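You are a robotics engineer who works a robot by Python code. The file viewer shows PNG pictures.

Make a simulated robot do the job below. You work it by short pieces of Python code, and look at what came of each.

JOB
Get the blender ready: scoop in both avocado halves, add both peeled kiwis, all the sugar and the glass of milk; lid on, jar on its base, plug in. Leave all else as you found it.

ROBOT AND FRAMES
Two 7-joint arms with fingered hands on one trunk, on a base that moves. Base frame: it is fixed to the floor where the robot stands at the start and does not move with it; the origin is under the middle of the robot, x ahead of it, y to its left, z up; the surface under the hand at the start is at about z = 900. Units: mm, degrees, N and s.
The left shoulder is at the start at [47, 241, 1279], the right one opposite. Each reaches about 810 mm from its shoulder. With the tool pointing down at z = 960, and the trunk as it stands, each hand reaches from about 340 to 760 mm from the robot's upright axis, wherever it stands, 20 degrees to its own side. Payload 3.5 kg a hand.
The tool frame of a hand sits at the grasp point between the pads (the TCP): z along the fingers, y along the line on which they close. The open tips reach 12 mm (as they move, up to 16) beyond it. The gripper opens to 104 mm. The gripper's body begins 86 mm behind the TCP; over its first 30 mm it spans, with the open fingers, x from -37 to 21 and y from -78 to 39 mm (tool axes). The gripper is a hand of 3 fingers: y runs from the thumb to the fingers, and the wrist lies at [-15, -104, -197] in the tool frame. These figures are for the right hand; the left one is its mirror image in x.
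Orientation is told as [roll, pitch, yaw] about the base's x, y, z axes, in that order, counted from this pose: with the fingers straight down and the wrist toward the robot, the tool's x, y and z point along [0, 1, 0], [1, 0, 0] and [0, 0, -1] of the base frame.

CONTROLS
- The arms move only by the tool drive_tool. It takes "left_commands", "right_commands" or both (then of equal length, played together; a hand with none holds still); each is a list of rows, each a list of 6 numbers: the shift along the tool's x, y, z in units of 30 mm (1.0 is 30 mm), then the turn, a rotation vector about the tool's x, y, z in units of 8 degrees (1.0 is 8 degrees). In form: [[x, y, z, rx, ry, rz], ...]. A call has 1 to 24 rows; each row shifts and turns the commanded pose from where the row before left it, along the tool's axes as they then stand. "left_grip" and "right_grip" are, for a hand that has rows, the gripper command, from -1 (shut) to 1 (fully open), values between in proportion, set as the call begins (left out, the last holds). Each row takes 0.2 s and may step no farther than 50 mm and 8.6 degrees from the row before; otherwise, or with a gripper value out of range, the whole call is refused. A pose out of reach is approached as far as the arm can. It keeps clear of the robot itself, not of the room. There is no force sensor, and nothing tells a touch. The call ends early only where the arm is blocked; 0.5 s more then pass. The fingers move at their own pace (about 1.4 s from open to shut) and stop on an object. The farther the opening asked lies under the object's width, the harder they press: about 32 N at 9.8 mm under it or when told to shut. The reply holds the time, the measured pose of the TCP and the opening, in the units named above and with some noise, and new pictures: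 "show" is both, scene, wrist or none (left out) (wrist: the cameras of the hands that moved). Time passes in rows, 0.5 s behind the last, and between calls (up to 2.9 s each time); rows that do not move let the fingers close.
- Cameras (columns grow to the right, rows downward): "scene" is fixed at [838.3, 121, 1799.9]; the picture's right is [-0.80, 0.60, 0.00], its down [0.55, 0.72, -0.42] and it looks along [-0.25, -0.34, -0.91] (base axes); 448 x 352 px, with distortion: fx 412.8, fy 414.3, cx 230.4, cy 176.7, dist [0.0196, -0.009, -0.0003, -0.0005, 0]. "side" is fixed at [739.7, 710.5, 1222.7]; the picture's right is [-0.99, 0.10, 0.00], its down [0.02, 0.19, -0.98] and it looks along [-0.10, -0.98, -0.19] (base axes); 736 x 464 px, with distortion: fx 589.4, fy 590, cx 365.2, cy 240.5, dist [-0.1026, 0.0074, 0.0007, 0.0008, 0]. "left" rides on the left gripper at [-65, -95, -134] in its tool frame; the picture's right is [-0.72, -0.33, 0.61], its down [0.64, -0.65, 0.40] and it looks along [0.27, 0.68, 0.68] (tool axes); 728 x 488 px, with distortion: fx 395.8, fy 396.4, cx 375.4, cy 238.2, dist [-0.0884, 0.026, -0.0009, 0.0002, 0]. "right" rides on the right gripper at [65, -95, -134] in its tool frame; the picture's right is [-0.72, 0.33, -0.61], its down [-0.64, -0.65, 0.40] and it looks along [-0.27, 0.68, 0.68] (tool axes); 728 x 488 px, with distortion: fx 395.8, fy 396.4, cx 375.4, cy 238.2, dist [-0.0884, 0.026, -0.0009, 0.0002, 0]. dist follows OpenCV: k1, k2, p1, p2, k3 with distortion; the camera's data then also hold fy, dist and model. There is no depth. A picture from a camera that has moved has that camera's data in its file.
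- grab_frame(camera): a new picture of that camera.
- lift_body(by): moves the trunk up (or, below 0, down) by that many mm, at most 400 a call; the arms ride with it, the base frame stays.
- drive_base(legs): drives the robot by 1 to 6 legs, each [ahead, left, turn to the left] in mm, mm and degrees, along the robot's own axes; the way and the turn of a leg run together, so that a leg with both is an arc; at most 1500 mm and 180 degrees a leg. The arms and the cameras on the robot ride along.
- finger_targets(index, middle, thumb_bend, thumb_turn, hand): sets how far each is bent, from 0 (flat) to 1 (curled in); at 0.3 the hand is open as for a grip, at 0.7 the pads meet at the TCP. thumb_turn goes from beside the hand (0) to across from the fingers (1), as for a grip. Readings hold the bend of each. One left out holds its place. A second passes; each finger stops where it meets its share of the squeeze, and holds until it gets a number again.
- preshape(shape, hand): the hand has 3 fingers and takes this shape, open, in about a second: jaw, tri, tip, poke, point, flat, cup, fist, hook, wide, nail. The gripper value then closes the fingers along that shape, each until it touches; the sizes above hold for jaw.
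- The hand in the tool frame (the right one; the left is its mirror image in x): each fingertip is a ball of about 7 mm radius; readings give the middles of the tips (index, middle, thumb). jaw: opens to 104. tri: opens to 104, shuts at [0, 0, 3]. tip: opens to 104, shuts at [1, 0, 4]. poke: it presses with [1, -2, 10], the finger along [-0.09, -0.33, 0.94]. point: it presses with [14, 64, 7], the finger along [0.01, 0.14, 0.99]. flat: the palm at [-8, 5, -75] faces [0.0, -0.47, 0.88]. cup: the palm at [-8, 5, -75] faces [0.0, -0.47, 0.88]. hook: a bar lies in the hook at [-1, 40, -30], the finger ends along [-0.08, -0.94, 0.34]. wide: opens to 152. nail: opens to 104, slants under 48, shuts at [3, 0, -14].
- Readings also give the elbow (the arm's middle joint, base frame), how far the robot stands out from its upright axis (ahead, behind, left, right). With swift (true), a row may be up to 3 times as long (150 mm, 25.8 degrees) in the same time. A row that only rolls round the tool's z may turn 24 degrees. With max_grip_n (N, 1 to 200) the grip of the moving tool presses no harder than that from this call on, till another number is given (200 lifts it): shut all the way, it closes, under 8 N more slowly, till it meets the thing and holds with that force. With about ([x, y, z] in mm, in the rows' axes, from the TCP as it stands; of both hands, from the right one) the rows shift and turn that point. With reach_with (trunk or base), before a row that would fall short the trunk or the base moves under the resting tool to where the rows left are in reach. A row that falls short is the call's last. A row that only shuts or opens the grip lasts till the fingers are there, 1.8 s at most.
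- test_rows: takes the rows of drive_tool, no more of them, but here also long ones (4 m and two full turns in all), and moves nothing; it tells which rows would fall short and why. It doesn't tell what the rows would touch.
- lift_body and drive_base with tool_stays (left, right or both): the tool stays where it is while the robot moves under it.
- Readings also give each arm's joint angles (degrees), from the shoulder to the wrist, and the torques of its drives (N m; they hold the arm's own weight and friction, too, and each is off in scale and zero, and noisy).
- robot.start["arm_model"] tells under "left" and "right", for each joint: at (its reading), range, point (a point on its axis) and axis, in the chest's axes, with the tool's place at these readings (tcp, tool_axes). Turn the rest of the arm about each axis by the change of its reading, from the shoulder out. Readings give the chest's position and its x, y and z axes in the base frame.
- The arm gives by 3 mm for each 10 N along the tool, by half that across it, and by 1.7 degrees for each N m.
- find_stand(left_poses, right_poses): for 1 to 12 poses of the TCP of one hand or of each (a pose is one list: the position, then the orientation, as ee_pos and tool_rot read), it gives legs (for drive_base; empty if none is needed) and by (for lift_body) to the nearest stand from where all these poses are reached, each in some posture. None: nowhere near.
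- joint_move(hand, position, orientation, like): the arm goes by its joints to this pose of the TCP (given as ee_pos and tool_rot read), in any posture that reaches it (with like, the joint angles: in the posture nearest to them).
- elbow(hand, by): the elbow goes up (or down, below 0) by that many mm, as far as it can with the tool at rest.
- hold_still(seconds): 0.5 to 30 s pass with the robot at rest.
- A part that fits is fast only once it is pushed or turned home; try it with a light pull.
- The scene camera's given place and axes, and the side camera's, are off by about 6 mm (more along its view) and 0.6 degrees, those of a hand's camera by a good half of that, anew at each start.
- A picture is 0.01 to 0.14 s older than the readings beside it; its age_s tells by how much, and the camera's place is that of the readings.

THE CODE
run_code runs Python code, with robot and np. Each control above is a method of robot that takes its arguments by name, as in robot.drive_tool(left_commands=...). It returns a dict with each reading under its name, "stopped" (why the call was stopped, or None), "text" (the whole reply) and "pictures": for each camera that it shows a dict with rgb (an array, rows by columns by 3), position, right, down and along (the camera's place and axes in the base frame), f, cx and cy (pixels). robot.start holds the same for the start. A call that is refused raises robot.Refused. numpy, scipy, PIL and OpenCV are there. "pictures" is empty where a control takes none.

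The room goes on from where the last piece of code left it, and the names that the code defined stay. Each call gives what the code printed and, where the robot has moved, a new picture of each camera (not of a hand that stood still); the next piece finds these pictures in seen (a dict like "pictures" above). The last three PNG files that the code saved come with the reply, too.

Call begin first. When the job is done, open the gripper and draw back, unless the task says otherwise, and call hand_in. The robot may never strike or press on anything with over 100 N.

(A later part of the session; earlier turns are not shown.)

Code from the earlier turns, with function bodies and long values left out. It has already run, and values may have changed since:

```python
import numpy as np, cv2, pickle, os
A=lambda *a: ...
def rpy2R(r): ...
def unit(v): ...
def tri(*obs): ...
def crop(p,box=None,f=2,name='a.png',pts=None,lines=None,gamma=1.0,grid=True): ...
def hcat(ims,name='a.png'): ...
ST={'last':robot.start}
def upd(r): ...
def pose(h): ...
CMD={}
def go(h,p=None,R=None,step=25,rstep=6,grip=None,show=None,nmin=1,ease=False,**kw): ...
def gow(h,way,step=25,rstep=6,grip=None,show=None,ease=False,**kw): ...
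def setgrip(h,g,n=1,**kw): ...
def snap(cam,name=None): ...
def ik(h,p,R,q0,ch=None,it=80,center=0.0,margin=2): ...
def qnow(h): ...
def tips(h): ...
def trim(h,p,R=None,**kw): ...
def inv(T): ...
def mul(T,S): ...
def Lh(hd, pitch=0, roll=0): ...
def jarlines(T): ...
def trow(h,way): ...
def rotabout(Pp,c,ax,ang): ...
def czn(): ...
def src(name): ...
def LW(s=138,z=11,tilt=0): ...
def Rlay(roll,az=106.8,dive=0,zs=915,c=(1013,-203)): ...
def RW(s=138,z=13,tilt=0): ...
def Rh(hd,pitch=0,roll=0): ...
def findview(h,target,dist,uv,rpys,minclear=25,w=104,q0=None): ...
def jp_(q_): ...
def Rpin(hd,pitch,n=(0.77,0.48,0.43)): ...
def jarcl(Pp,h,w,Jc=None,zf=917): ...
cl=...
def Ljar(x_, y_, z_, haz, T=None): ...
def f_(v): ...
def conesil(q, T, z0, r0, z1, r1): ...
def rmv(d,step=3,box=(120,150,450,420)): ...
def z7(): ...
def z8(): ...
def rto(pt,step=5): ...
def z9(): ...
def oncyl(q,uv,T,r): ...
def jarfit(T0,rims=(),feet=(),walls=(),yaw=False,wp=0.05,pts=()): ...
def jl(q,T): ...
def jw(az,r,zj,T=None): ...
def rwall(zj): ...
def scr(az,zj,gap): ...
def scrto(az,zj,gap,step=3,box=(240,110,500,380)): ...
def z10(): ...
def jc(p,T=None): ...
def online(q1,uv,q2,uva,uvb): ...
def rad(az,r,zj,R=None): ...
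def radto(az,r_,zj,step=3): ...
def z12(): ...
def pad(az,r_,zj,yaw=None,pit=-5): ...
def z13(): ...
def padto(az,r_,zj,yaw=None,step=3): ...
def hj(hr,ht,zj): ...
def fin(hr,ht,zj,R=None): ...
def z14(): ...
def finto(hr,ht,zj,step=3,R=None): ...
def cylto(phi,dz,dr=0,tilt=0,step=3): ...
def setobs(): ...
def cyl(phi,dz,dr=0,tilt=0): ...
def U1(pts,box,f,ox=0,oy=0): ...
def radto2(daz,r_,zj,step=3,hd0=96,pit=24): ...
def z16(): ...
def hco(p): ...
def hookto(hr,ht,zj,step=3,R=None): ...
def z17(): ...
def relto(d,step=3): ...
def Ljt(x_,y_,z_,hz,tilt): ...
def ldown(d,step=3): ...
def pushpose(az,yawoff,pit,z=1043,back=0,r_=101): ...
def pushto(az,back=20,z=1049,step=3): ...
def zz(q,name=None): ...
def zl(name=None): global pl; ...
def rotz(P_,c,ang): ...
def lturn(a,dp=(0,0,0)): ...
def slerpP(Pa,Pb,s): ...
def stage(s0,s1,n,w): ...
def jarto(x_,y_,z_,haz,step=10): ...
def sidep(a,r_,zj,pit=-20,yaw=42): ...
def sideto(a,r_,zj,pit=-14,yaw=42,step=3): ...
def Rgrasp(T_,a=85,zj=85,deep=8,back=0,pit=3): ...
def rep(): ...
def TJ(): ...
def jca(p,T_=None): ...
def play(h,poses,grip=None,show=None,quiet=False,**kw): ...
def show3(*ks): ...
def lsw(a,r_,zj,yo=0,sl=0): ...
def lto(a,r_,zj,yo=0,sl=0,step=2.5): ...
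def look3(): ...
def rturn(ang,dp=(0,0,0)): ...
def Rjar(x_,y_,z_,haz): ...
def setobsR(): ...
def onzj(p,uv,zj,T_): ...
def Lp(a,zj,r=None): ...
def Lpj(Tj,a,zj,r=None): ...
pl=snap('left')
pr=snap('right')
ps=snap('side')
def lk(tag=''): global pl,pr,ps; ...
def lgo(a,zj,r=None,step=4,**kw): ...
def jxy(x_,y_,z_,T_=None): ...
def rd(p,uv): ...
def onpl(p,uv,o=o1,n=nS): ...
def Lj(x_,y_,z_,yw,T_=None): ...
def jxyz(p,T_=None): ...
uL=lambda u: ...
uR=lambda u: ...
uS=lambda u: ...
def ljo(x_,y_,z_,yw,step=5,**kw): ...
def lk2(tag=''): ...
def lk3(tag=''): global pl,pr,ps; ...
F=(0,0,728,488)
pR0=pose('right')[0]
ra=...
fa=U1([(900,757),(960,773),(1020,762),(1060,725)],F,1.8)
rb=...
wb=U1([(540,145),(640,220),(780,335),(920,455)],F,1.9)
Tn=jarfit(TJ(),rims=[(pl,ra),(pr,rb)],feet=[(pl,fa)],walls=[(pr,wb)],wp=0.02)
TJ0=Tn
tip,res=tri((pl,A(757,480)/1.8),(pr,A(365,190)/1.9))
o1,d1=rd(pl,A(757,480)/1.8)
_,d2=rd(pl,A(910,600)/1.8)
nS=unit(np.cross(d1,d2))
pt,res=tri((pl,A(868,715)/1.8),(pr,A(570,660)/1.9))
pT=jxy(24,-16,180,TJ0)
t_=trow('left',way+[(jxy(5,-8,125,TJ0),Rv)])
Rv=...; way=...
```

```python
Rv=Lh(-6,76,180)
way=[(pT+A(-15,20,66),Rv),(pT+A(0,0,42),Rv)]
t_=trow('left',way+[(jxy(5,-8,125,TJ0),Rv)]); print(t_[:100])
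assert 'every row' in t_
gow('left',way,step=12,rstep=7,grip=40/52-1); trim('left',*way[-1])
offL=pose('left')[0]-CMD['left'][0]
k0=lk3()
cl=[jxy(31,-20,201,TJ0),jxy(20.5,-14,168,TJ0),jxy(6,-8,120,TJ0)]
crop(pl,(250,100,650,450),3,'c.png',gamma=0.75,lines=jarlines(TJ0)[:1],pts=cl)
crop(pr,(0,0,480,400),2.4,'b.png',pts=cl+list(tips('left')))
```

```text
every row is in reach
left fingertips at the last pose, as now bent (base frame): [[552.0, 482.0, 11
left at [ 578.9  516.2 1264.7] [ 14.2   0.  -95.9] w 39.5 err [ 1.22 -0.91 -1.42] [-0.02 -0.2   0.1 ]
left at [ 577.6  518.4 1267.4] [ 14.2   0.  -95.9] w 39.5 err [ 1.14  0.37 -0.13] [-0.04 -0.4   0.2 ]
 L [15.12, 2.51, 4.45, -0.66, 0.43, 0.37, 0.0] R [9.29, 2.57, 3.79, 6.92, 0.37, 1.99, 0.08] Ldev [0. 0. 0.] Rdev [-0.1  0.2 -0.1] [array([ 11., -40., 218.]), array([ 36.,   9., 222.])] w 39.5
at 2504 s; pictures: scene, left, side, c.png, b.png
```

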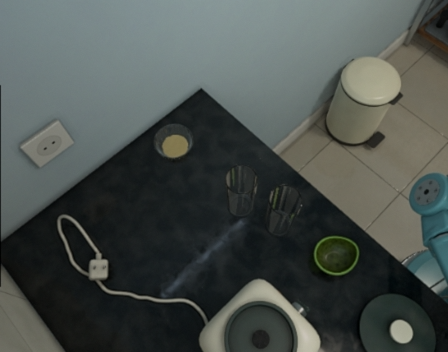

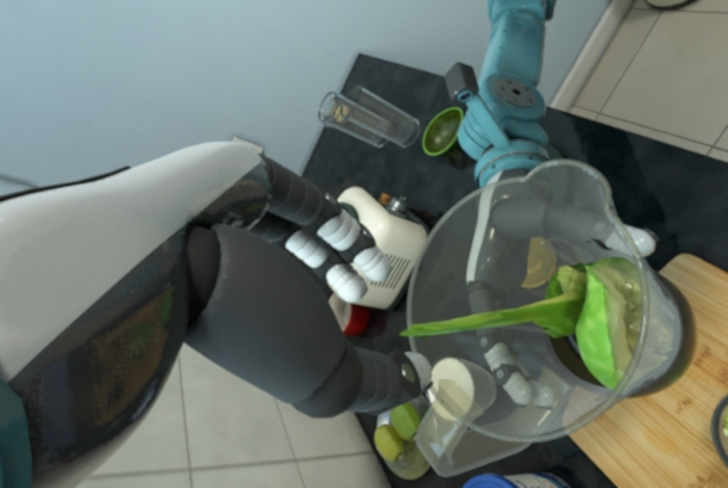

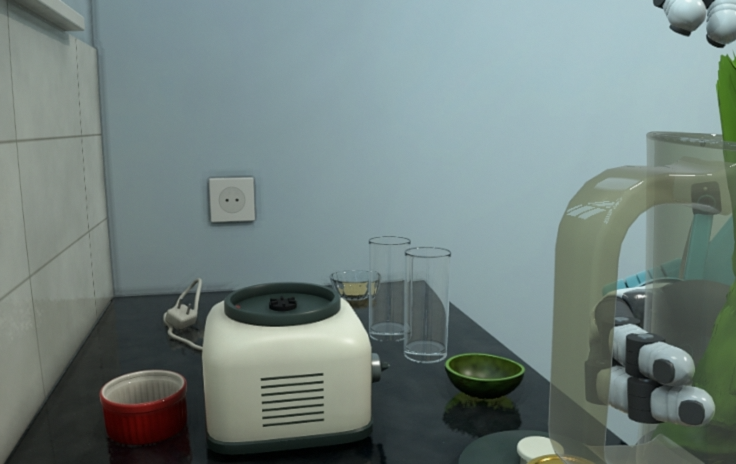

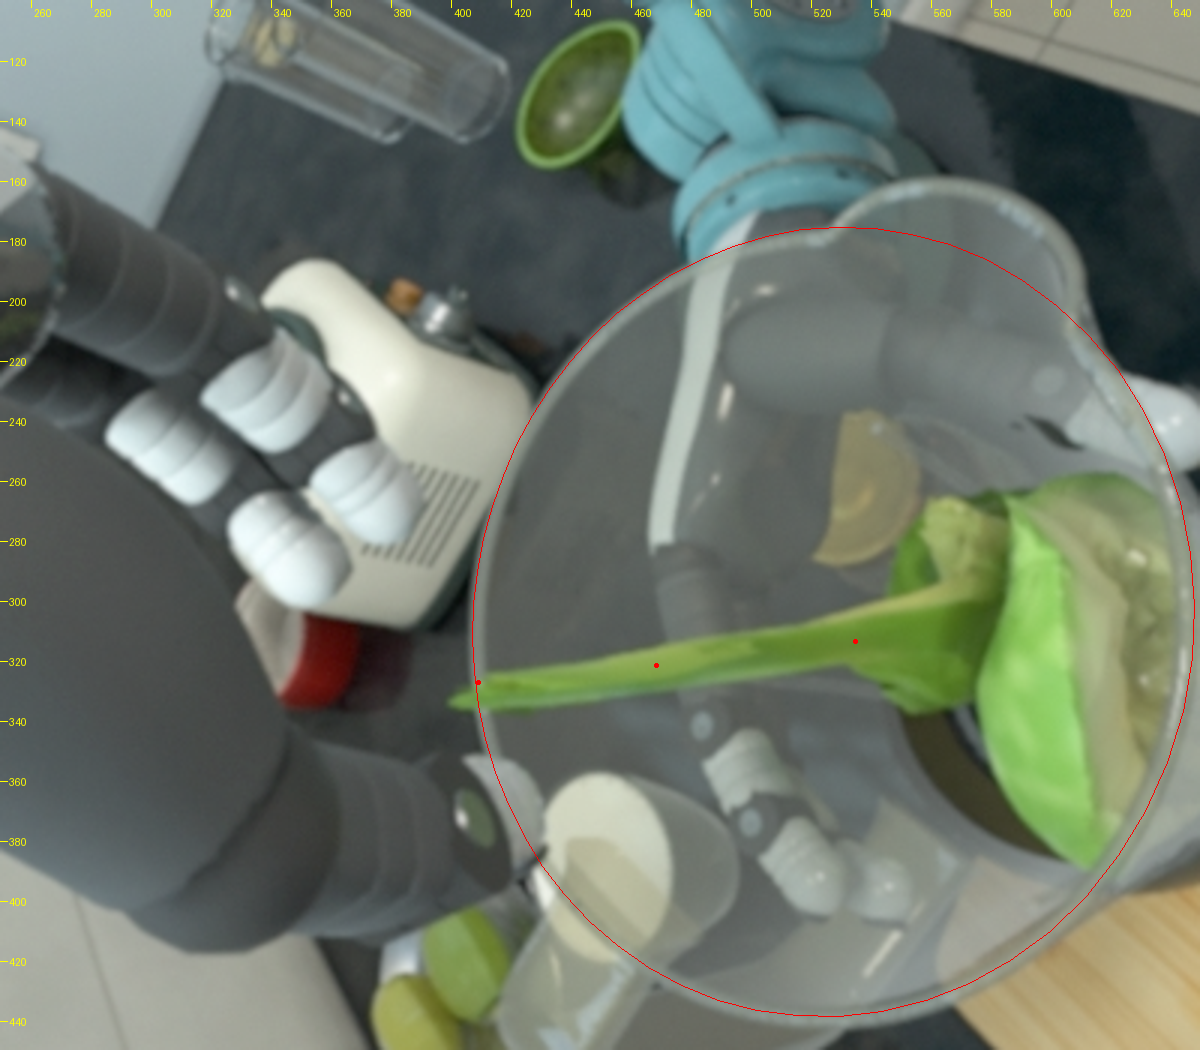

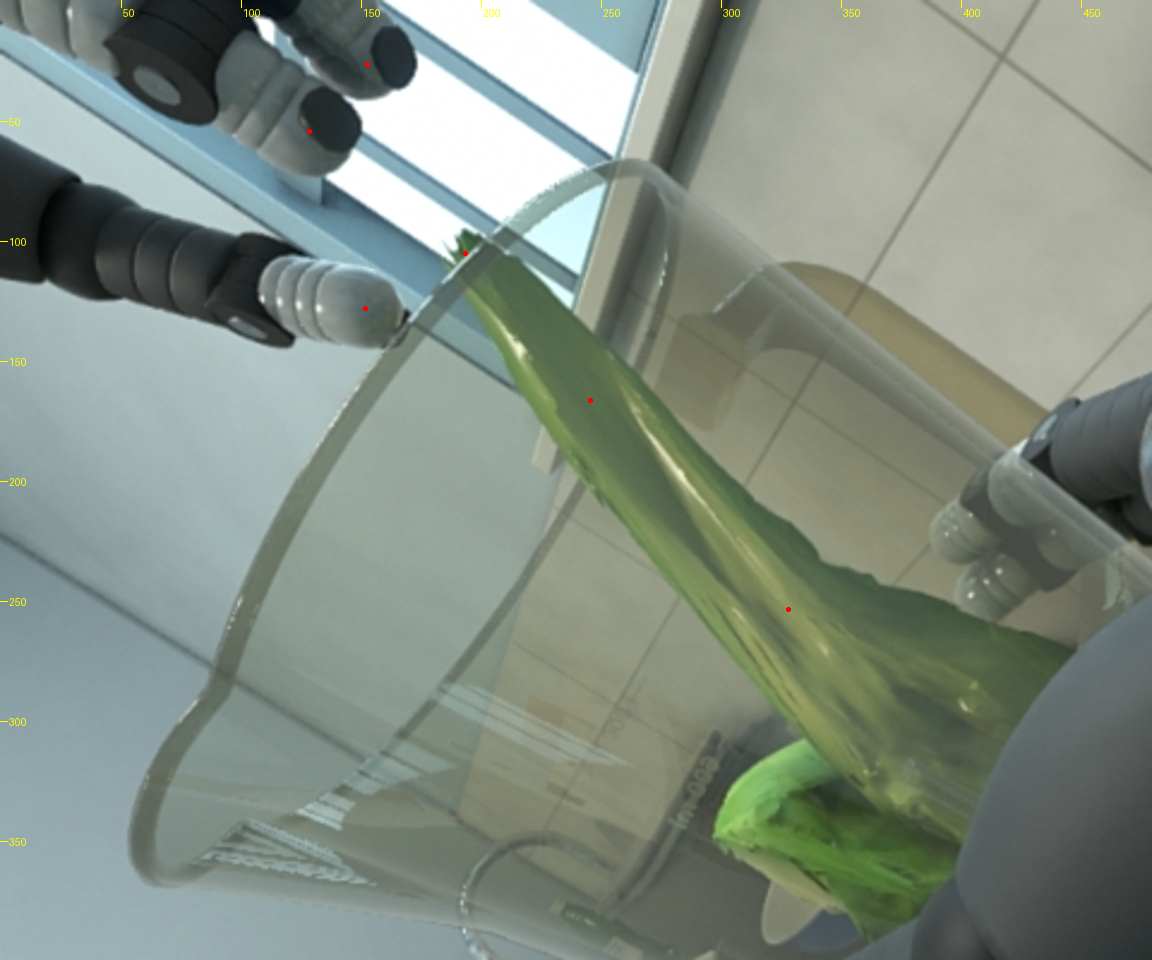

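```python
def lgj(x_,y_,z_,step=5,R=None):
    return go('left',jxy(x_,y_,z_,TJ0)-offL,R,step=step,quiet=True)
def lk4(tag=''):
    global pl,pr,ps
    r=ST['last']
    print(tag,'L',r['left_joint torques'],'R',r['right_joint torques'],'Ldev',(pose('left')[0]-CMD['left'][0]-offL).round(1),'Rdev',(pose('right')[0]-pR0).round(1),[jxyz(t) for t in tips('left')],'w',r['left_gripper_width'])
    pr=snap('right'); pl=snap('left')
    return crop(pr,(60,0,500,440),1.35,None,gamma=0.9,grid=False),crop(pl,(280,120,700,488),1.42,None,gamma=0.75,grid=False)
def show2(*ks):
    for i,n in enumerate('ab'): hcat([k[i] for k in ks],n+'.png')
lgj(22,-14,180,step=6)
setgrip('left',2/52-1,4,max_grip_n=12); k0=lk4()
lgj(16,-11,160,step=3); k1=lk4()
lgj(9,-8,140,step=3); k2=lk4()
show2(k0,k1,k2)
```

```text
left at [ 574.   519.1 1223.1] [ 14.2  -0.1 -96. ] w 0.1 err [-0.11  0.93 -0.98] [-0.14 -0.39  0.1 ]
 L [14.5, 2.2, 5.08, -1.44, 0.34, 0.35, -0.02] R [9.75, 2.07, 3.69, 7.11, 0.42, 2.01, 0.06] Ldev [-1.2  0.6 -0.8] Rdev [-0.1  0.1 -0.1] [array([ 13., -13., 173.]), array([ 30., -20., 177.]), array([ 25.,  -4., 176.])] w 0.1
 L [13.84, 1.5, 4.75, -0.94, 0.22, 0.35, -0.04] R [10.41, 1.92, 4.0, 7.54, 0.54, 2.27, 0.14] Ldev [ 0.2  1.2 -0. ] Rdev [ 0.   0.1 -0.5] [array([ 12., -11., 155.]), array([ 25., -17., 157.]), array([ 22.,  -3., 157.])] w 0.1
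 L [12.35, 0.88, 4.06, -0.91, 0.18, 0.05, 0.0] R [11.9, 1.82, 4.41, 8.77, 0.68, 2.86, 0.13] Ldev [-0.1  0.3  0.1] Rdev [ 0.4 -0.5 -1.5] [array([  4.,  -9., 135.]), array([ 18., -15., 137.]), array([ 15.,  -1., 136.])] w 0.1
at 2512 s; pictures: scene, left, side, a.png, b.png
```

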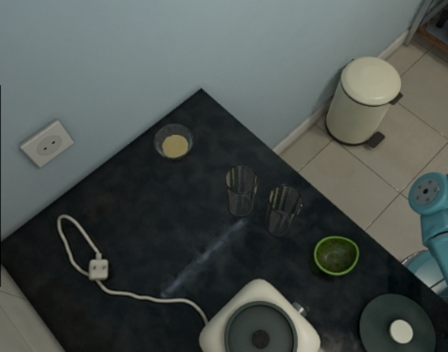

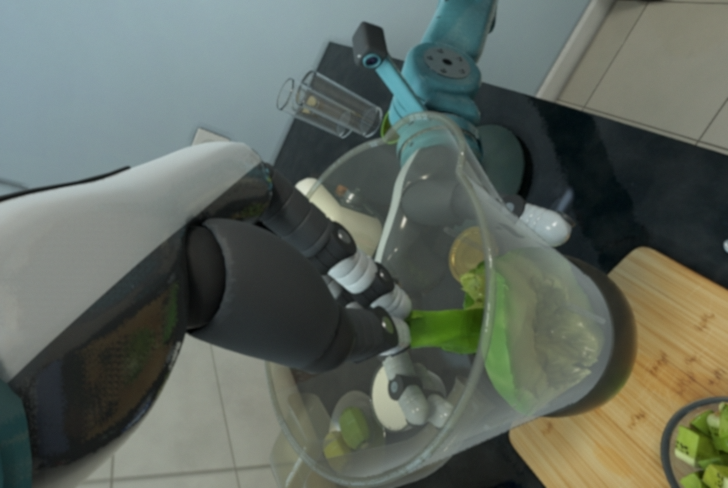

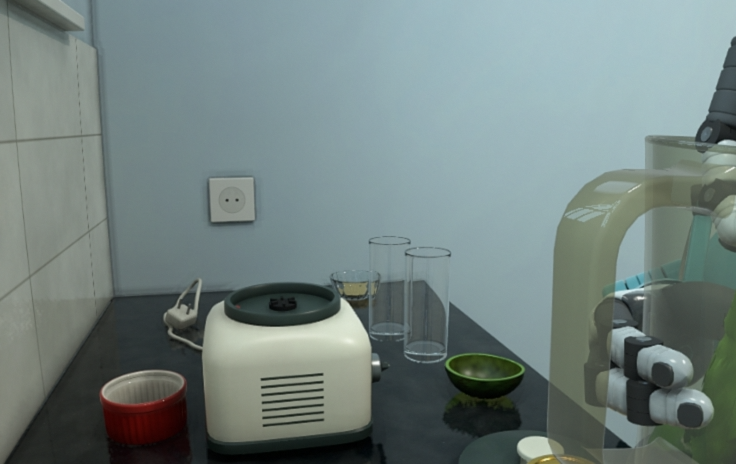

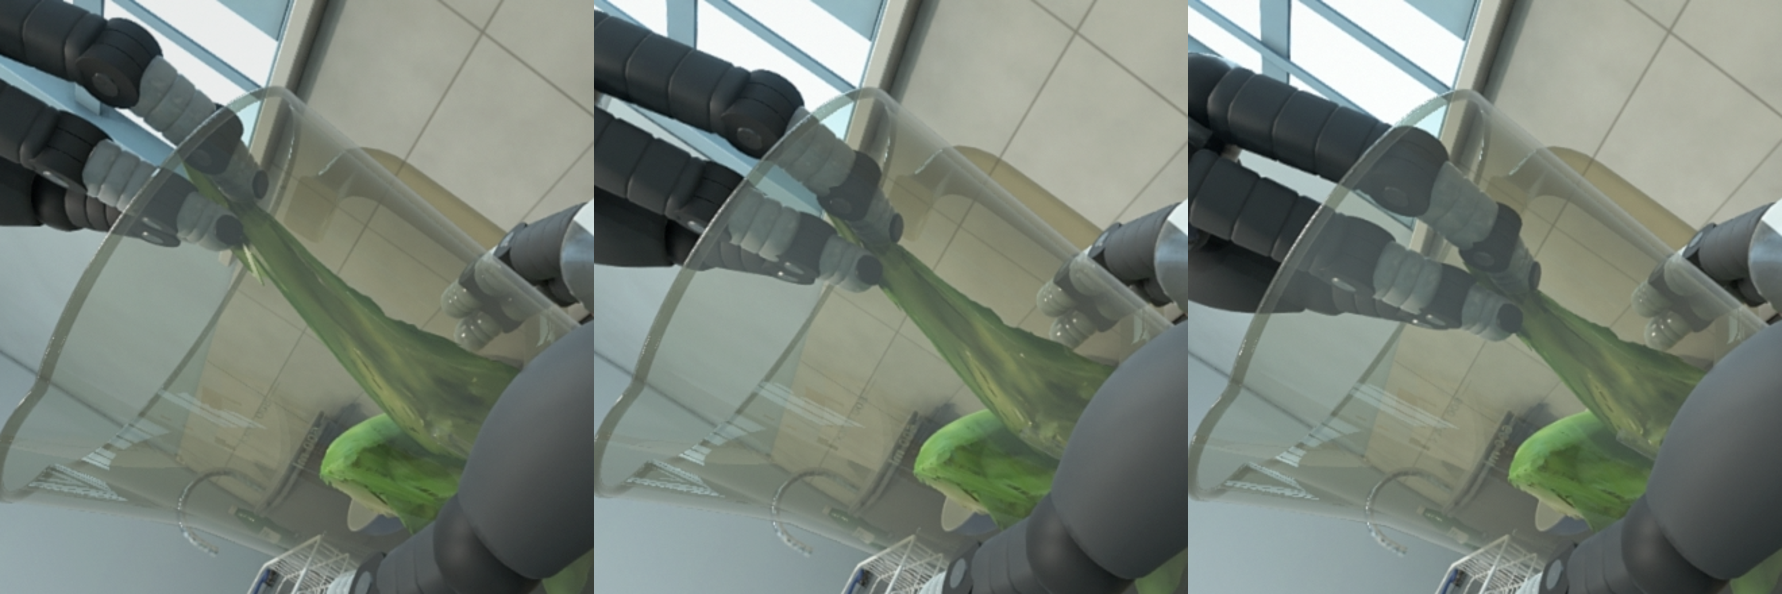

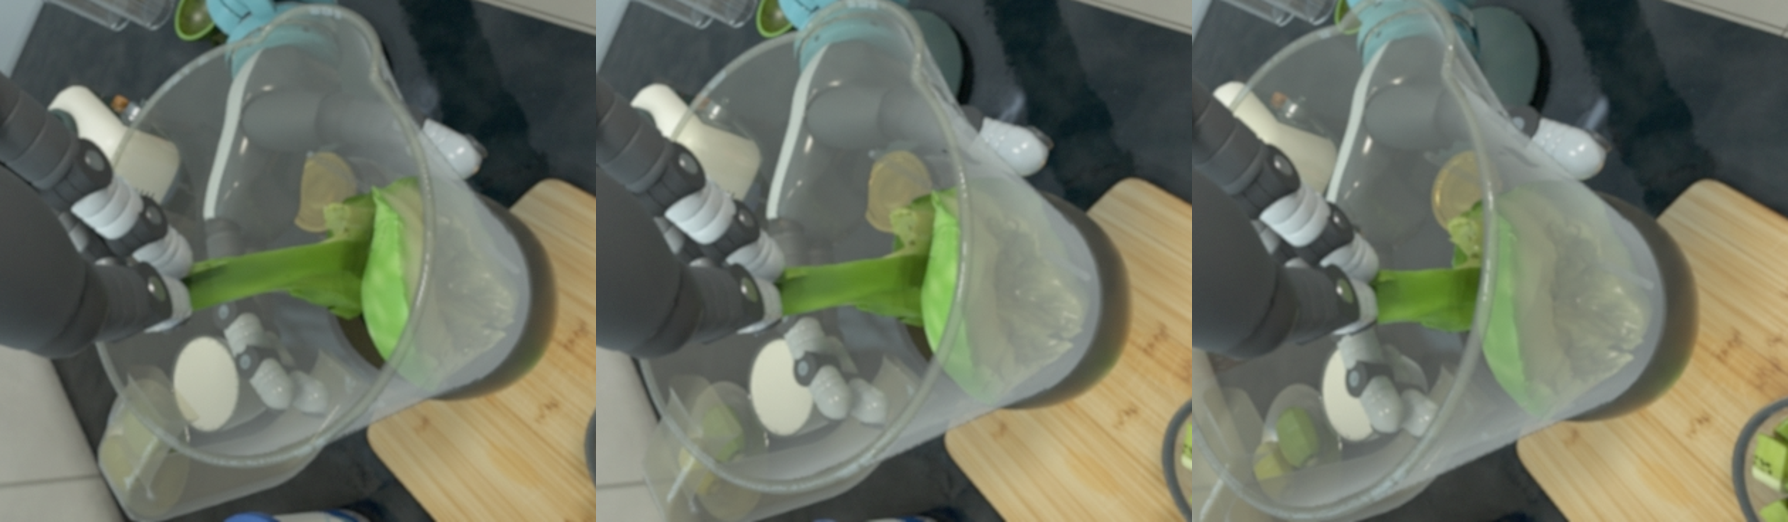

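```python
lgj(7,-6,128,step=3); k0=lk4()
if ST['last']['right_joint torques'][0]<16:
    lgj(6,-5,119,step=3)
upd(robot.hold_still(seconds=2)); k1=lk4()
setgrip('left',22/52-1,2,max_grip_n=12)
upd(robot.hold_still(seconds=1)); k2=lk4()
show2(k0,k1,k2)
```

```text
L [12.22, 0.74, 3.55, -0.24, 0.09, 0.04, -0.04] R [11.67, 1.2, 5.13, 9.17, 0.6, 2.97, 0.24] Ldev [-0.3 -1.5  1.6] Rdev [ 0.6 -0.8 -1.9] [array([  1.,  -9., 124.]), array([ 15., -15., 127.]), array([ 12.,  -1., 126.])] w 0.1
 L [11.91, 0.23, 3.56, -0.12, 0.19, -0.13, 0.03] R [12.17, 1.39, 4.99, 9.38, 0.63, 3.19, 0.2] Ldev [0.3 0.1 2.5] Rdev [ 0.5 -0.8 -1.9] [array([  2.,  -6., 116.]), array([ 15., -12., 119.]), array([ 12.,   2., 118.])] w 0.1
left at [ 560.7  520.6 1161. ] [ 13.8   0.3 -95.9] w 22.0 err [ 1.77  0.57 -1.24] [ 0.3  -0.03  0.2 ]
 L [15.01, 0.02, 6.47, -0.73, 0.66, 0.71, -0.03] R [9.82, 2.37, 2.81, 6.97, 0.4, 1.6, -0.02] Ldev [ 0.6  0.  -0.8] Rdev [ 1.8 -1.4 -0.4] [array([ -4., -20., 112.]), array([ 11., -26., 116.]), array([ 14.,  13., 116.])] w 22.2
at 2519 s; pictures: scene, left, side, a.png, b.png
```

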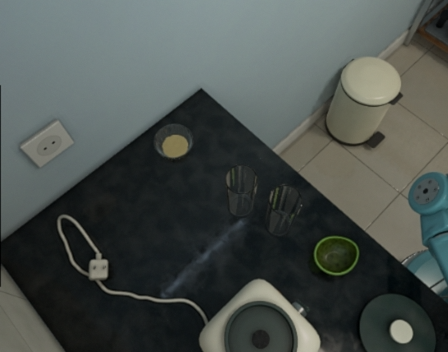

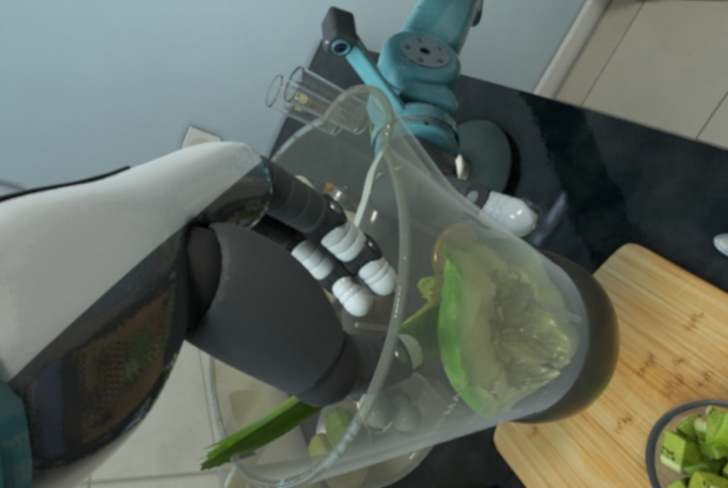

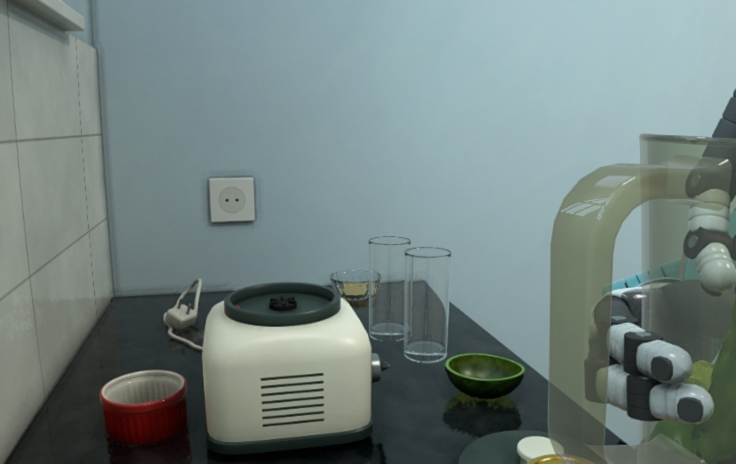

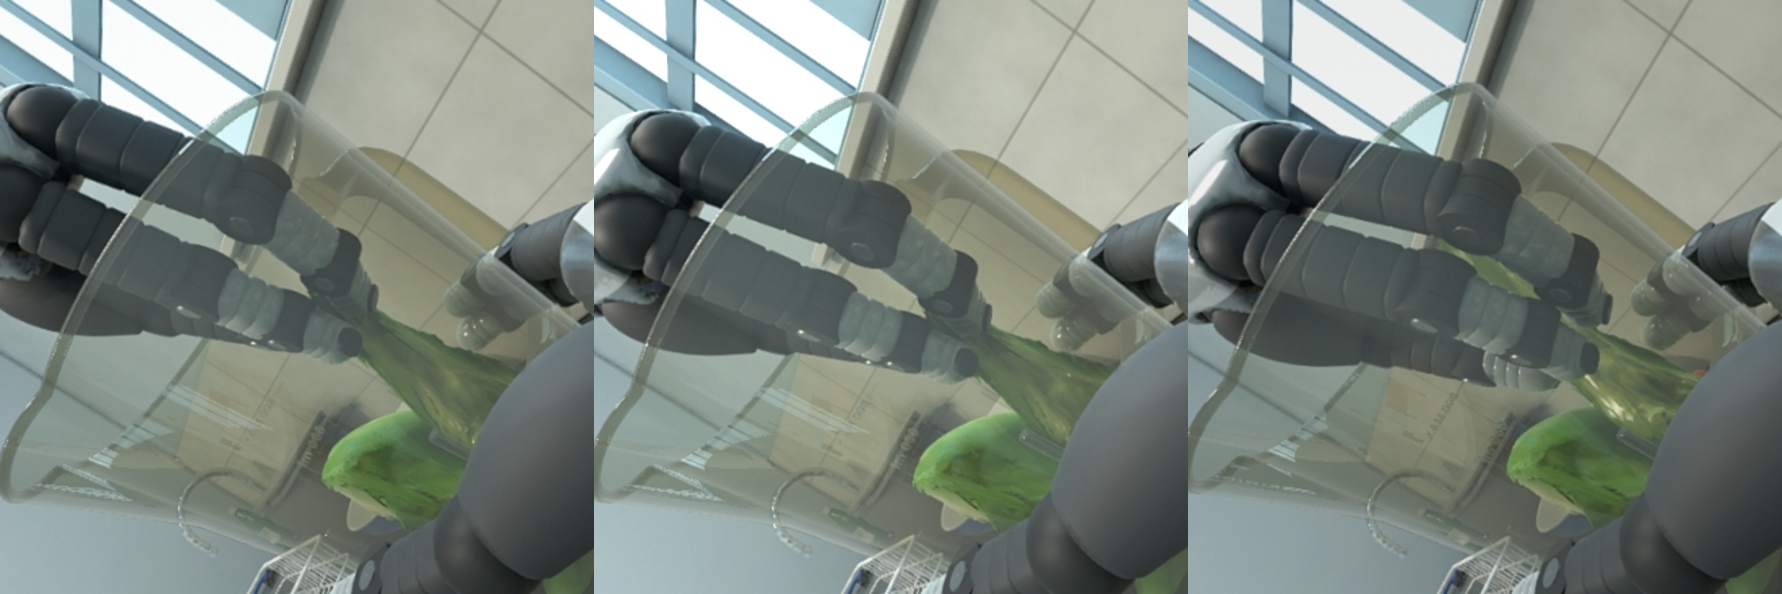

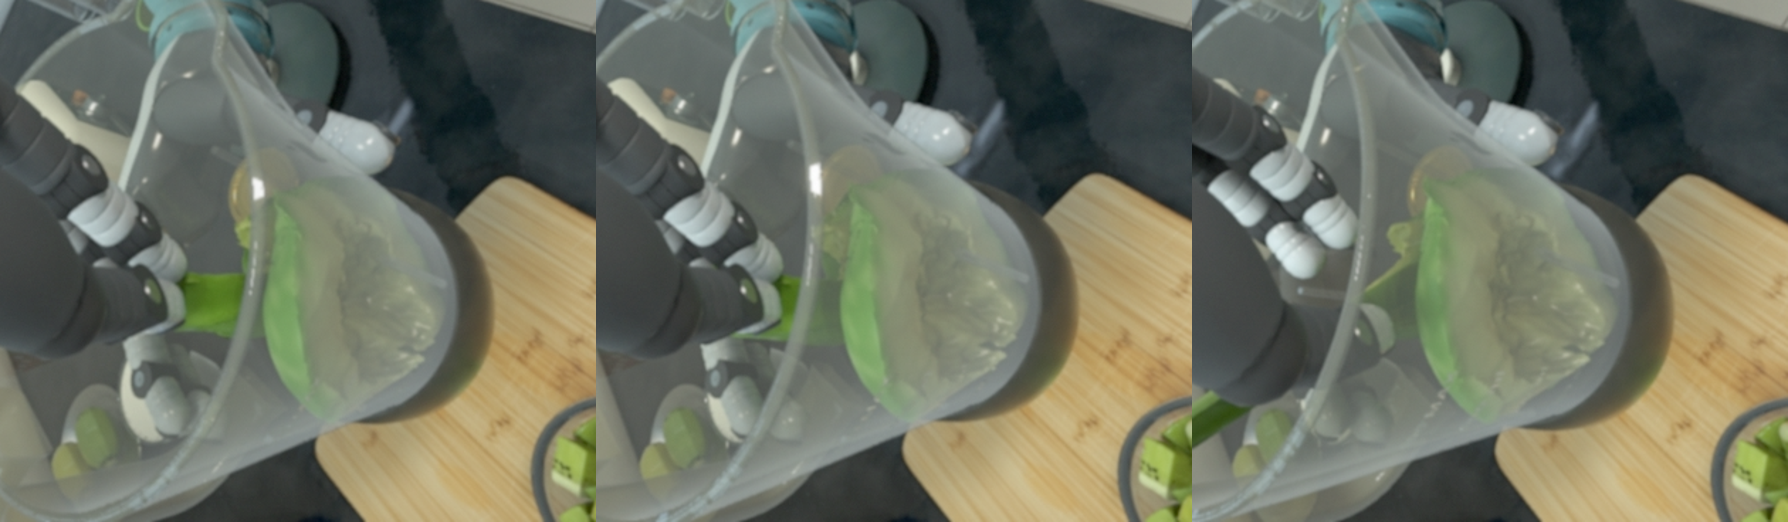

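```python
setgrip('left',12/52-1,1,max_grip_n=12)
lgj(0,-8,160,step=4); lgj(-5,-10,235,step=8)
k=lk4()
crop(pl,(250,100,728,488),2.5,'c.png',gamma=0.75,lines=jarlines(TJ0)[:1])
crop(pr,(0,0,560,488),2.2,'b.png',lines=jarlines(TJ0)[:1])
```

```text
left at [ 560.3  519.3 1161.7] [ 13.8   0.3 -95.9] w 11.6 err [ 1.37 -0.73 -0.54] [ 0.3  -0.03  0.2 ]
 L [13.63, 1.74, 5.07, -1.72, 0.29, 0.28, -0.05] R [9.62, 2.03, 3.76, 6.9, 0.34, 2.03, 0.06] Ldev [-1.  -0.6 -1. ] Rdev [ 1.5  0.  -0.8] [array([-16., -20., 228.]), array([  0., -26., 231.]), array([ -1.,   2., 231.])] w 11.8
at 2525 s; pictures: scene, right, left, side, c.png, b.png
```

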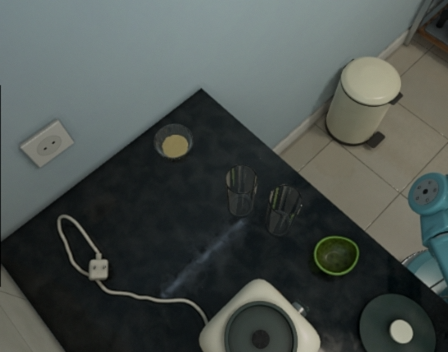

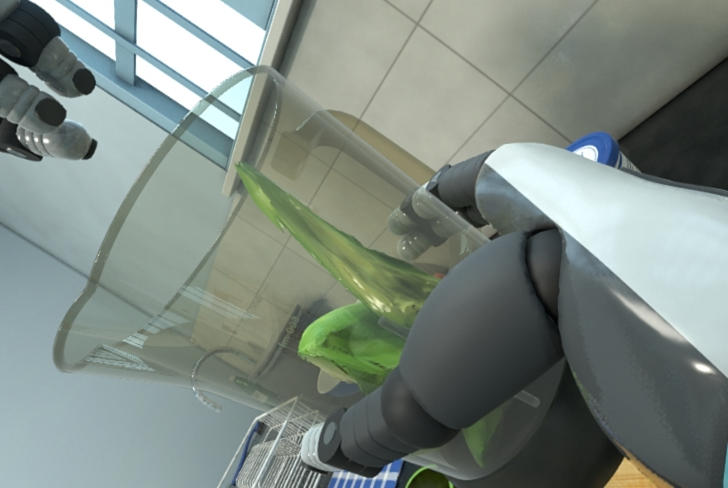

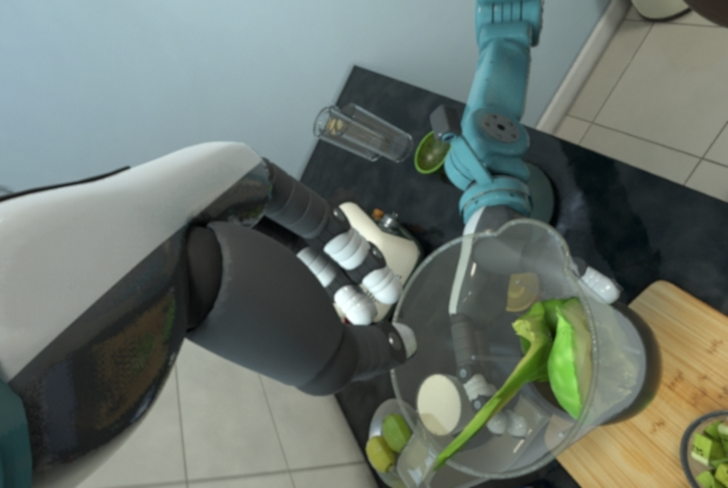

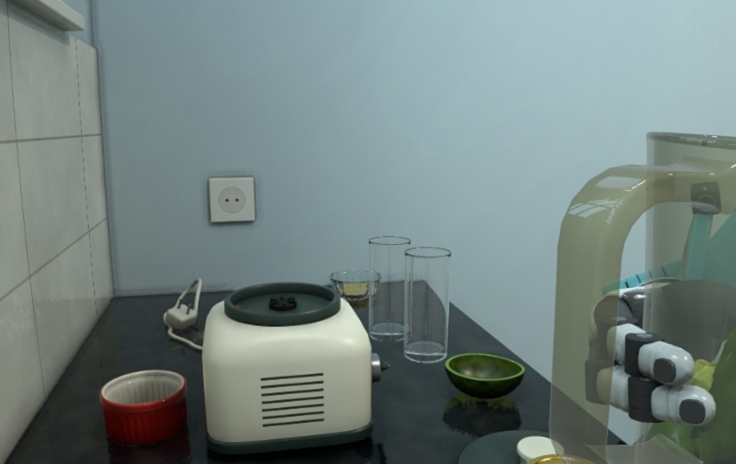

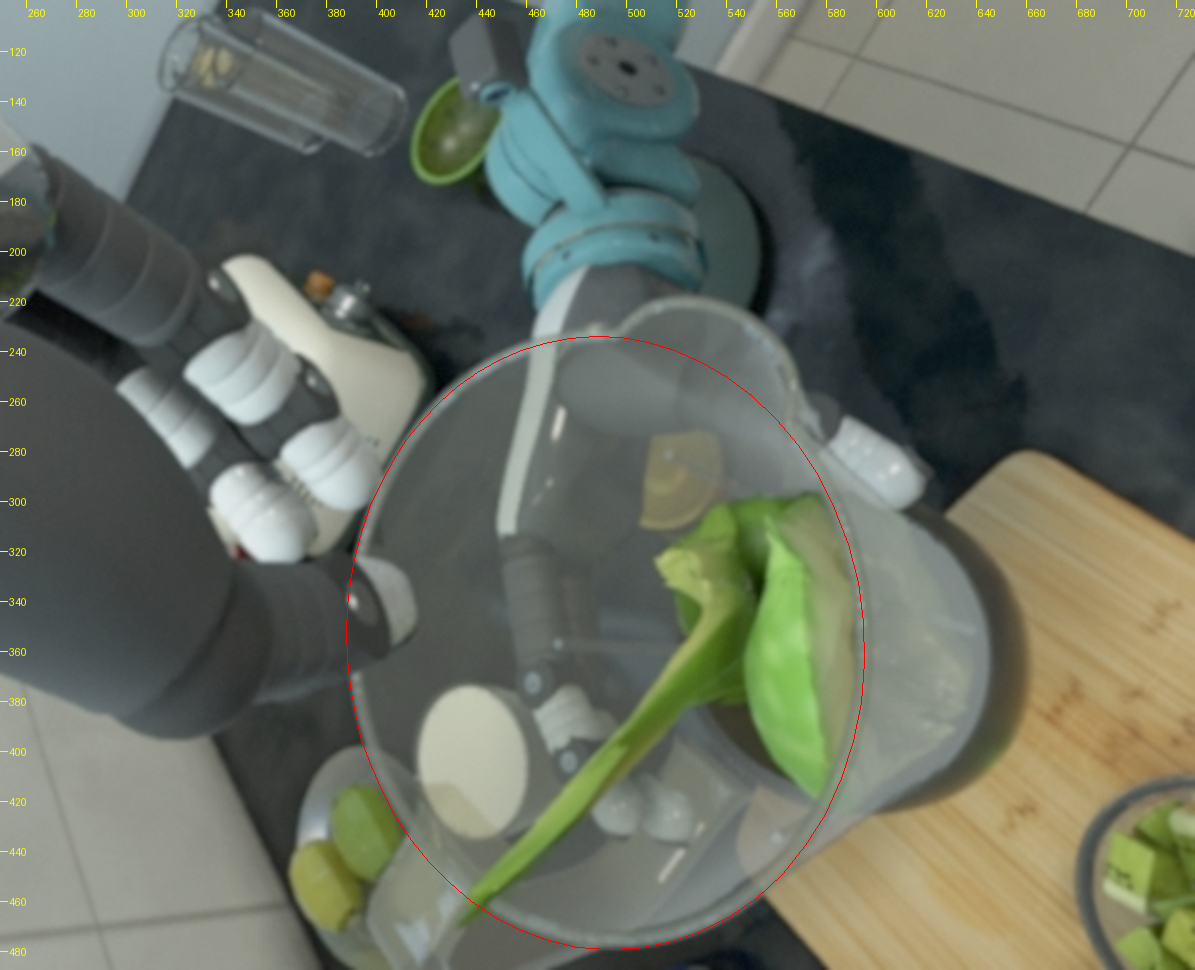

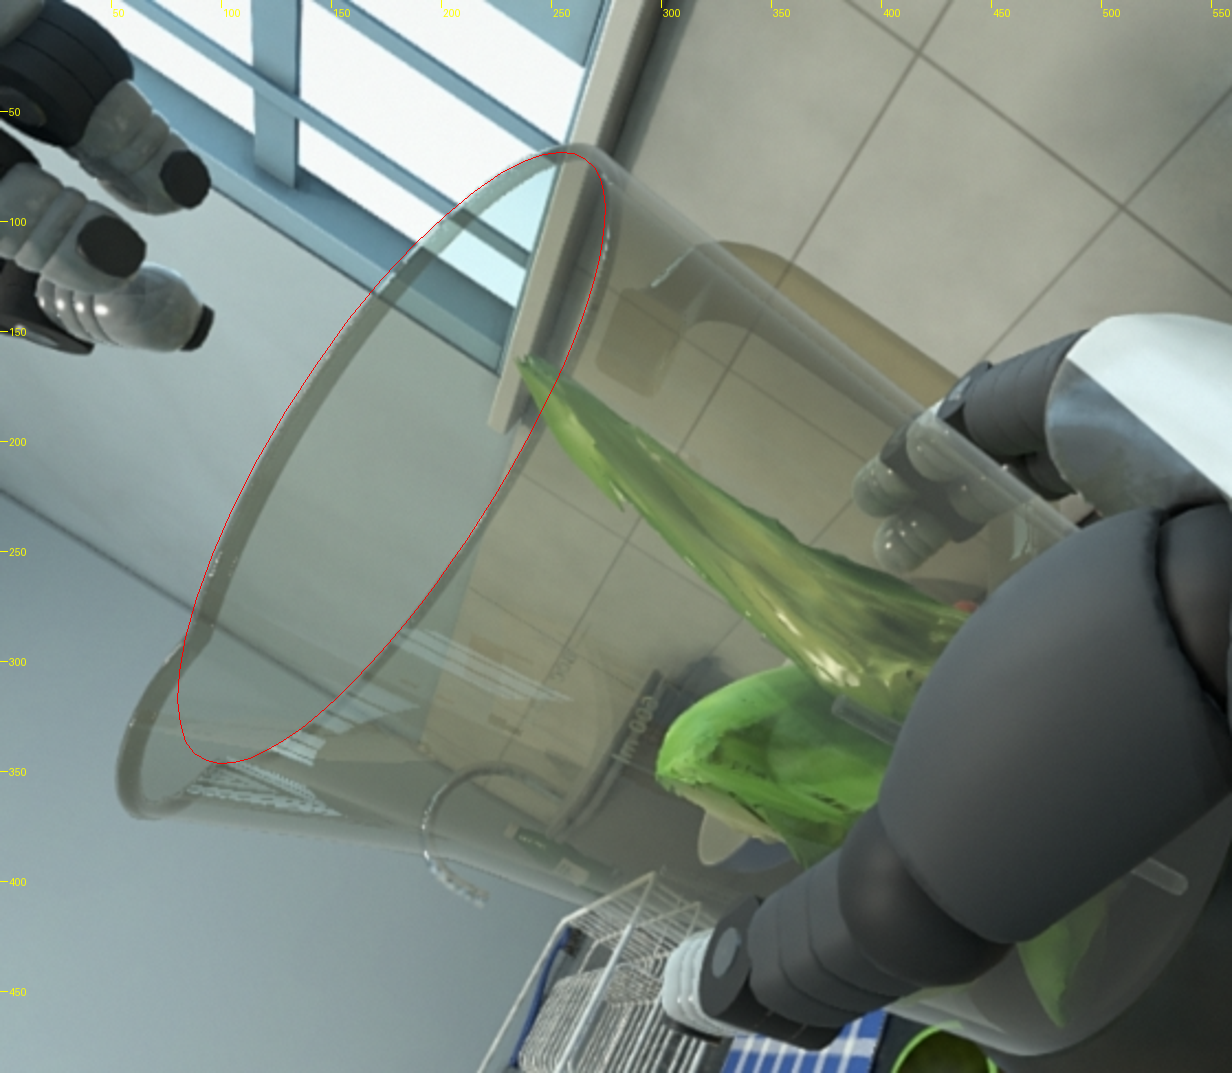

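```python
bl_=(250,100,728,488); br_=(0,0,560,488)
uL=lambda u:U1([u],bl_,2.5)[0]; uR=lambda u:U1([u],br_,2.2)[0]
tip,res=tri((pl,uL((465,920))),(pr,uR((522,360)))); print('tip',jxyz(tip),res)
o1,d1=rd(pl,uL((465,920))); _,d2=rd(pl,uL((690,670))); nS=unit(np.cross(d1,d2))
for uv in [(560,395),(620,455),(700,520),(780,590),(830,680),(960,610)]:
    print(uv,jxyz(onpl(pr,uR(uv),o1,nS)))
```

```text
tip [ 57.  19. 183.] [0.6, 0.6]
(560, 395) [ 51.  16. 170.]
(620, 455) [ 38.  11. 149.]
(700, 520) [ 26.   5. 126.]
(780, 590) [ 15.  -0. 105.]
(830, 680) [-1. -3. 90.]
(960, 610) [ 22. -14.  72.]
at 2525 s; pictures: none, as the robot has not moved
```

```python
Rv=Lh(38,72,180)
t_=trow('left',[(jxy(5,0,225,TJ0),Rv),(jxy(12,2,145,TJ0),Rv),(jxy(33,9,144,TJ0),Rv)]); print(t_[:100]); assert 'every row' in t_
go('left',jxy(5,0,225,TJ0)-offL,Rv,step=10,rstep=6,grip=17/52-1)
offL=pose('left')[0]-CMD['left'][0]
lgj(10,1,148,step=8); k0=lk4()
lgj(24,5,146,step=4); k1=lk4()
lgj(33,9,145,step=3); k2=lk4()
show2(k0,k1,k2)
```

```text
every row is in reach
left fingertips at the last pose, as now bent (base frame): [[587.0, 529.0, 11
left at [ 552.1  529.5 1266.9] [ 18.3   0.  -51.6] w 17.5 err [-0.15  0.1  -0.84] [ 0.19 -0.24  0.4 ]
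 L [13.08, 3.29, 4.52, -3.22, -0.17, 0.62, -0.01] R [9.79, 2.73, 3.88, 7.24, 0.36, 2.03, 0.03] Ldev [ 0.9  1.  -0.1] Rdev [ 1.5  0.1 -0.8] [array([ 14., -14., 141.]), array([ 29.,  -8., 147.]), array([  5.,  17., 146.])] w 17.5
 L [12.35, 2.2, 4.46, -4.05, -0.36, 0.81, 0.04] R [10.18, 2.47, 3.19, 7.8, 0.42, 1.93, -0.12] Ldev [0.9 0.1 1.6] Rdev [ 1.4 -0.7 -0.1] [array([ 27., -11., 140.]), array([ 42.,  -4., 146.]), array([ 19.,  20., 145.])] w 17.5
 L [12.32, 3.48, 3.78, -4.64, -0.67, 0.77, 0.0] R [9.69, 1.61, 3.02, 10.08, 0.12, 2.07, -0.46] Ldev [-0.6 -0.4  1.2] Rdev [ 3.3 -1.2 -2.2] [array([ 35.,  -7., 139.]), array([ 49.,  -0., 146.]), array([ 26.,  24., 144.])] w 18.3
at 2532 s; pictures: scene, right, left, side, a.png, b.png
```

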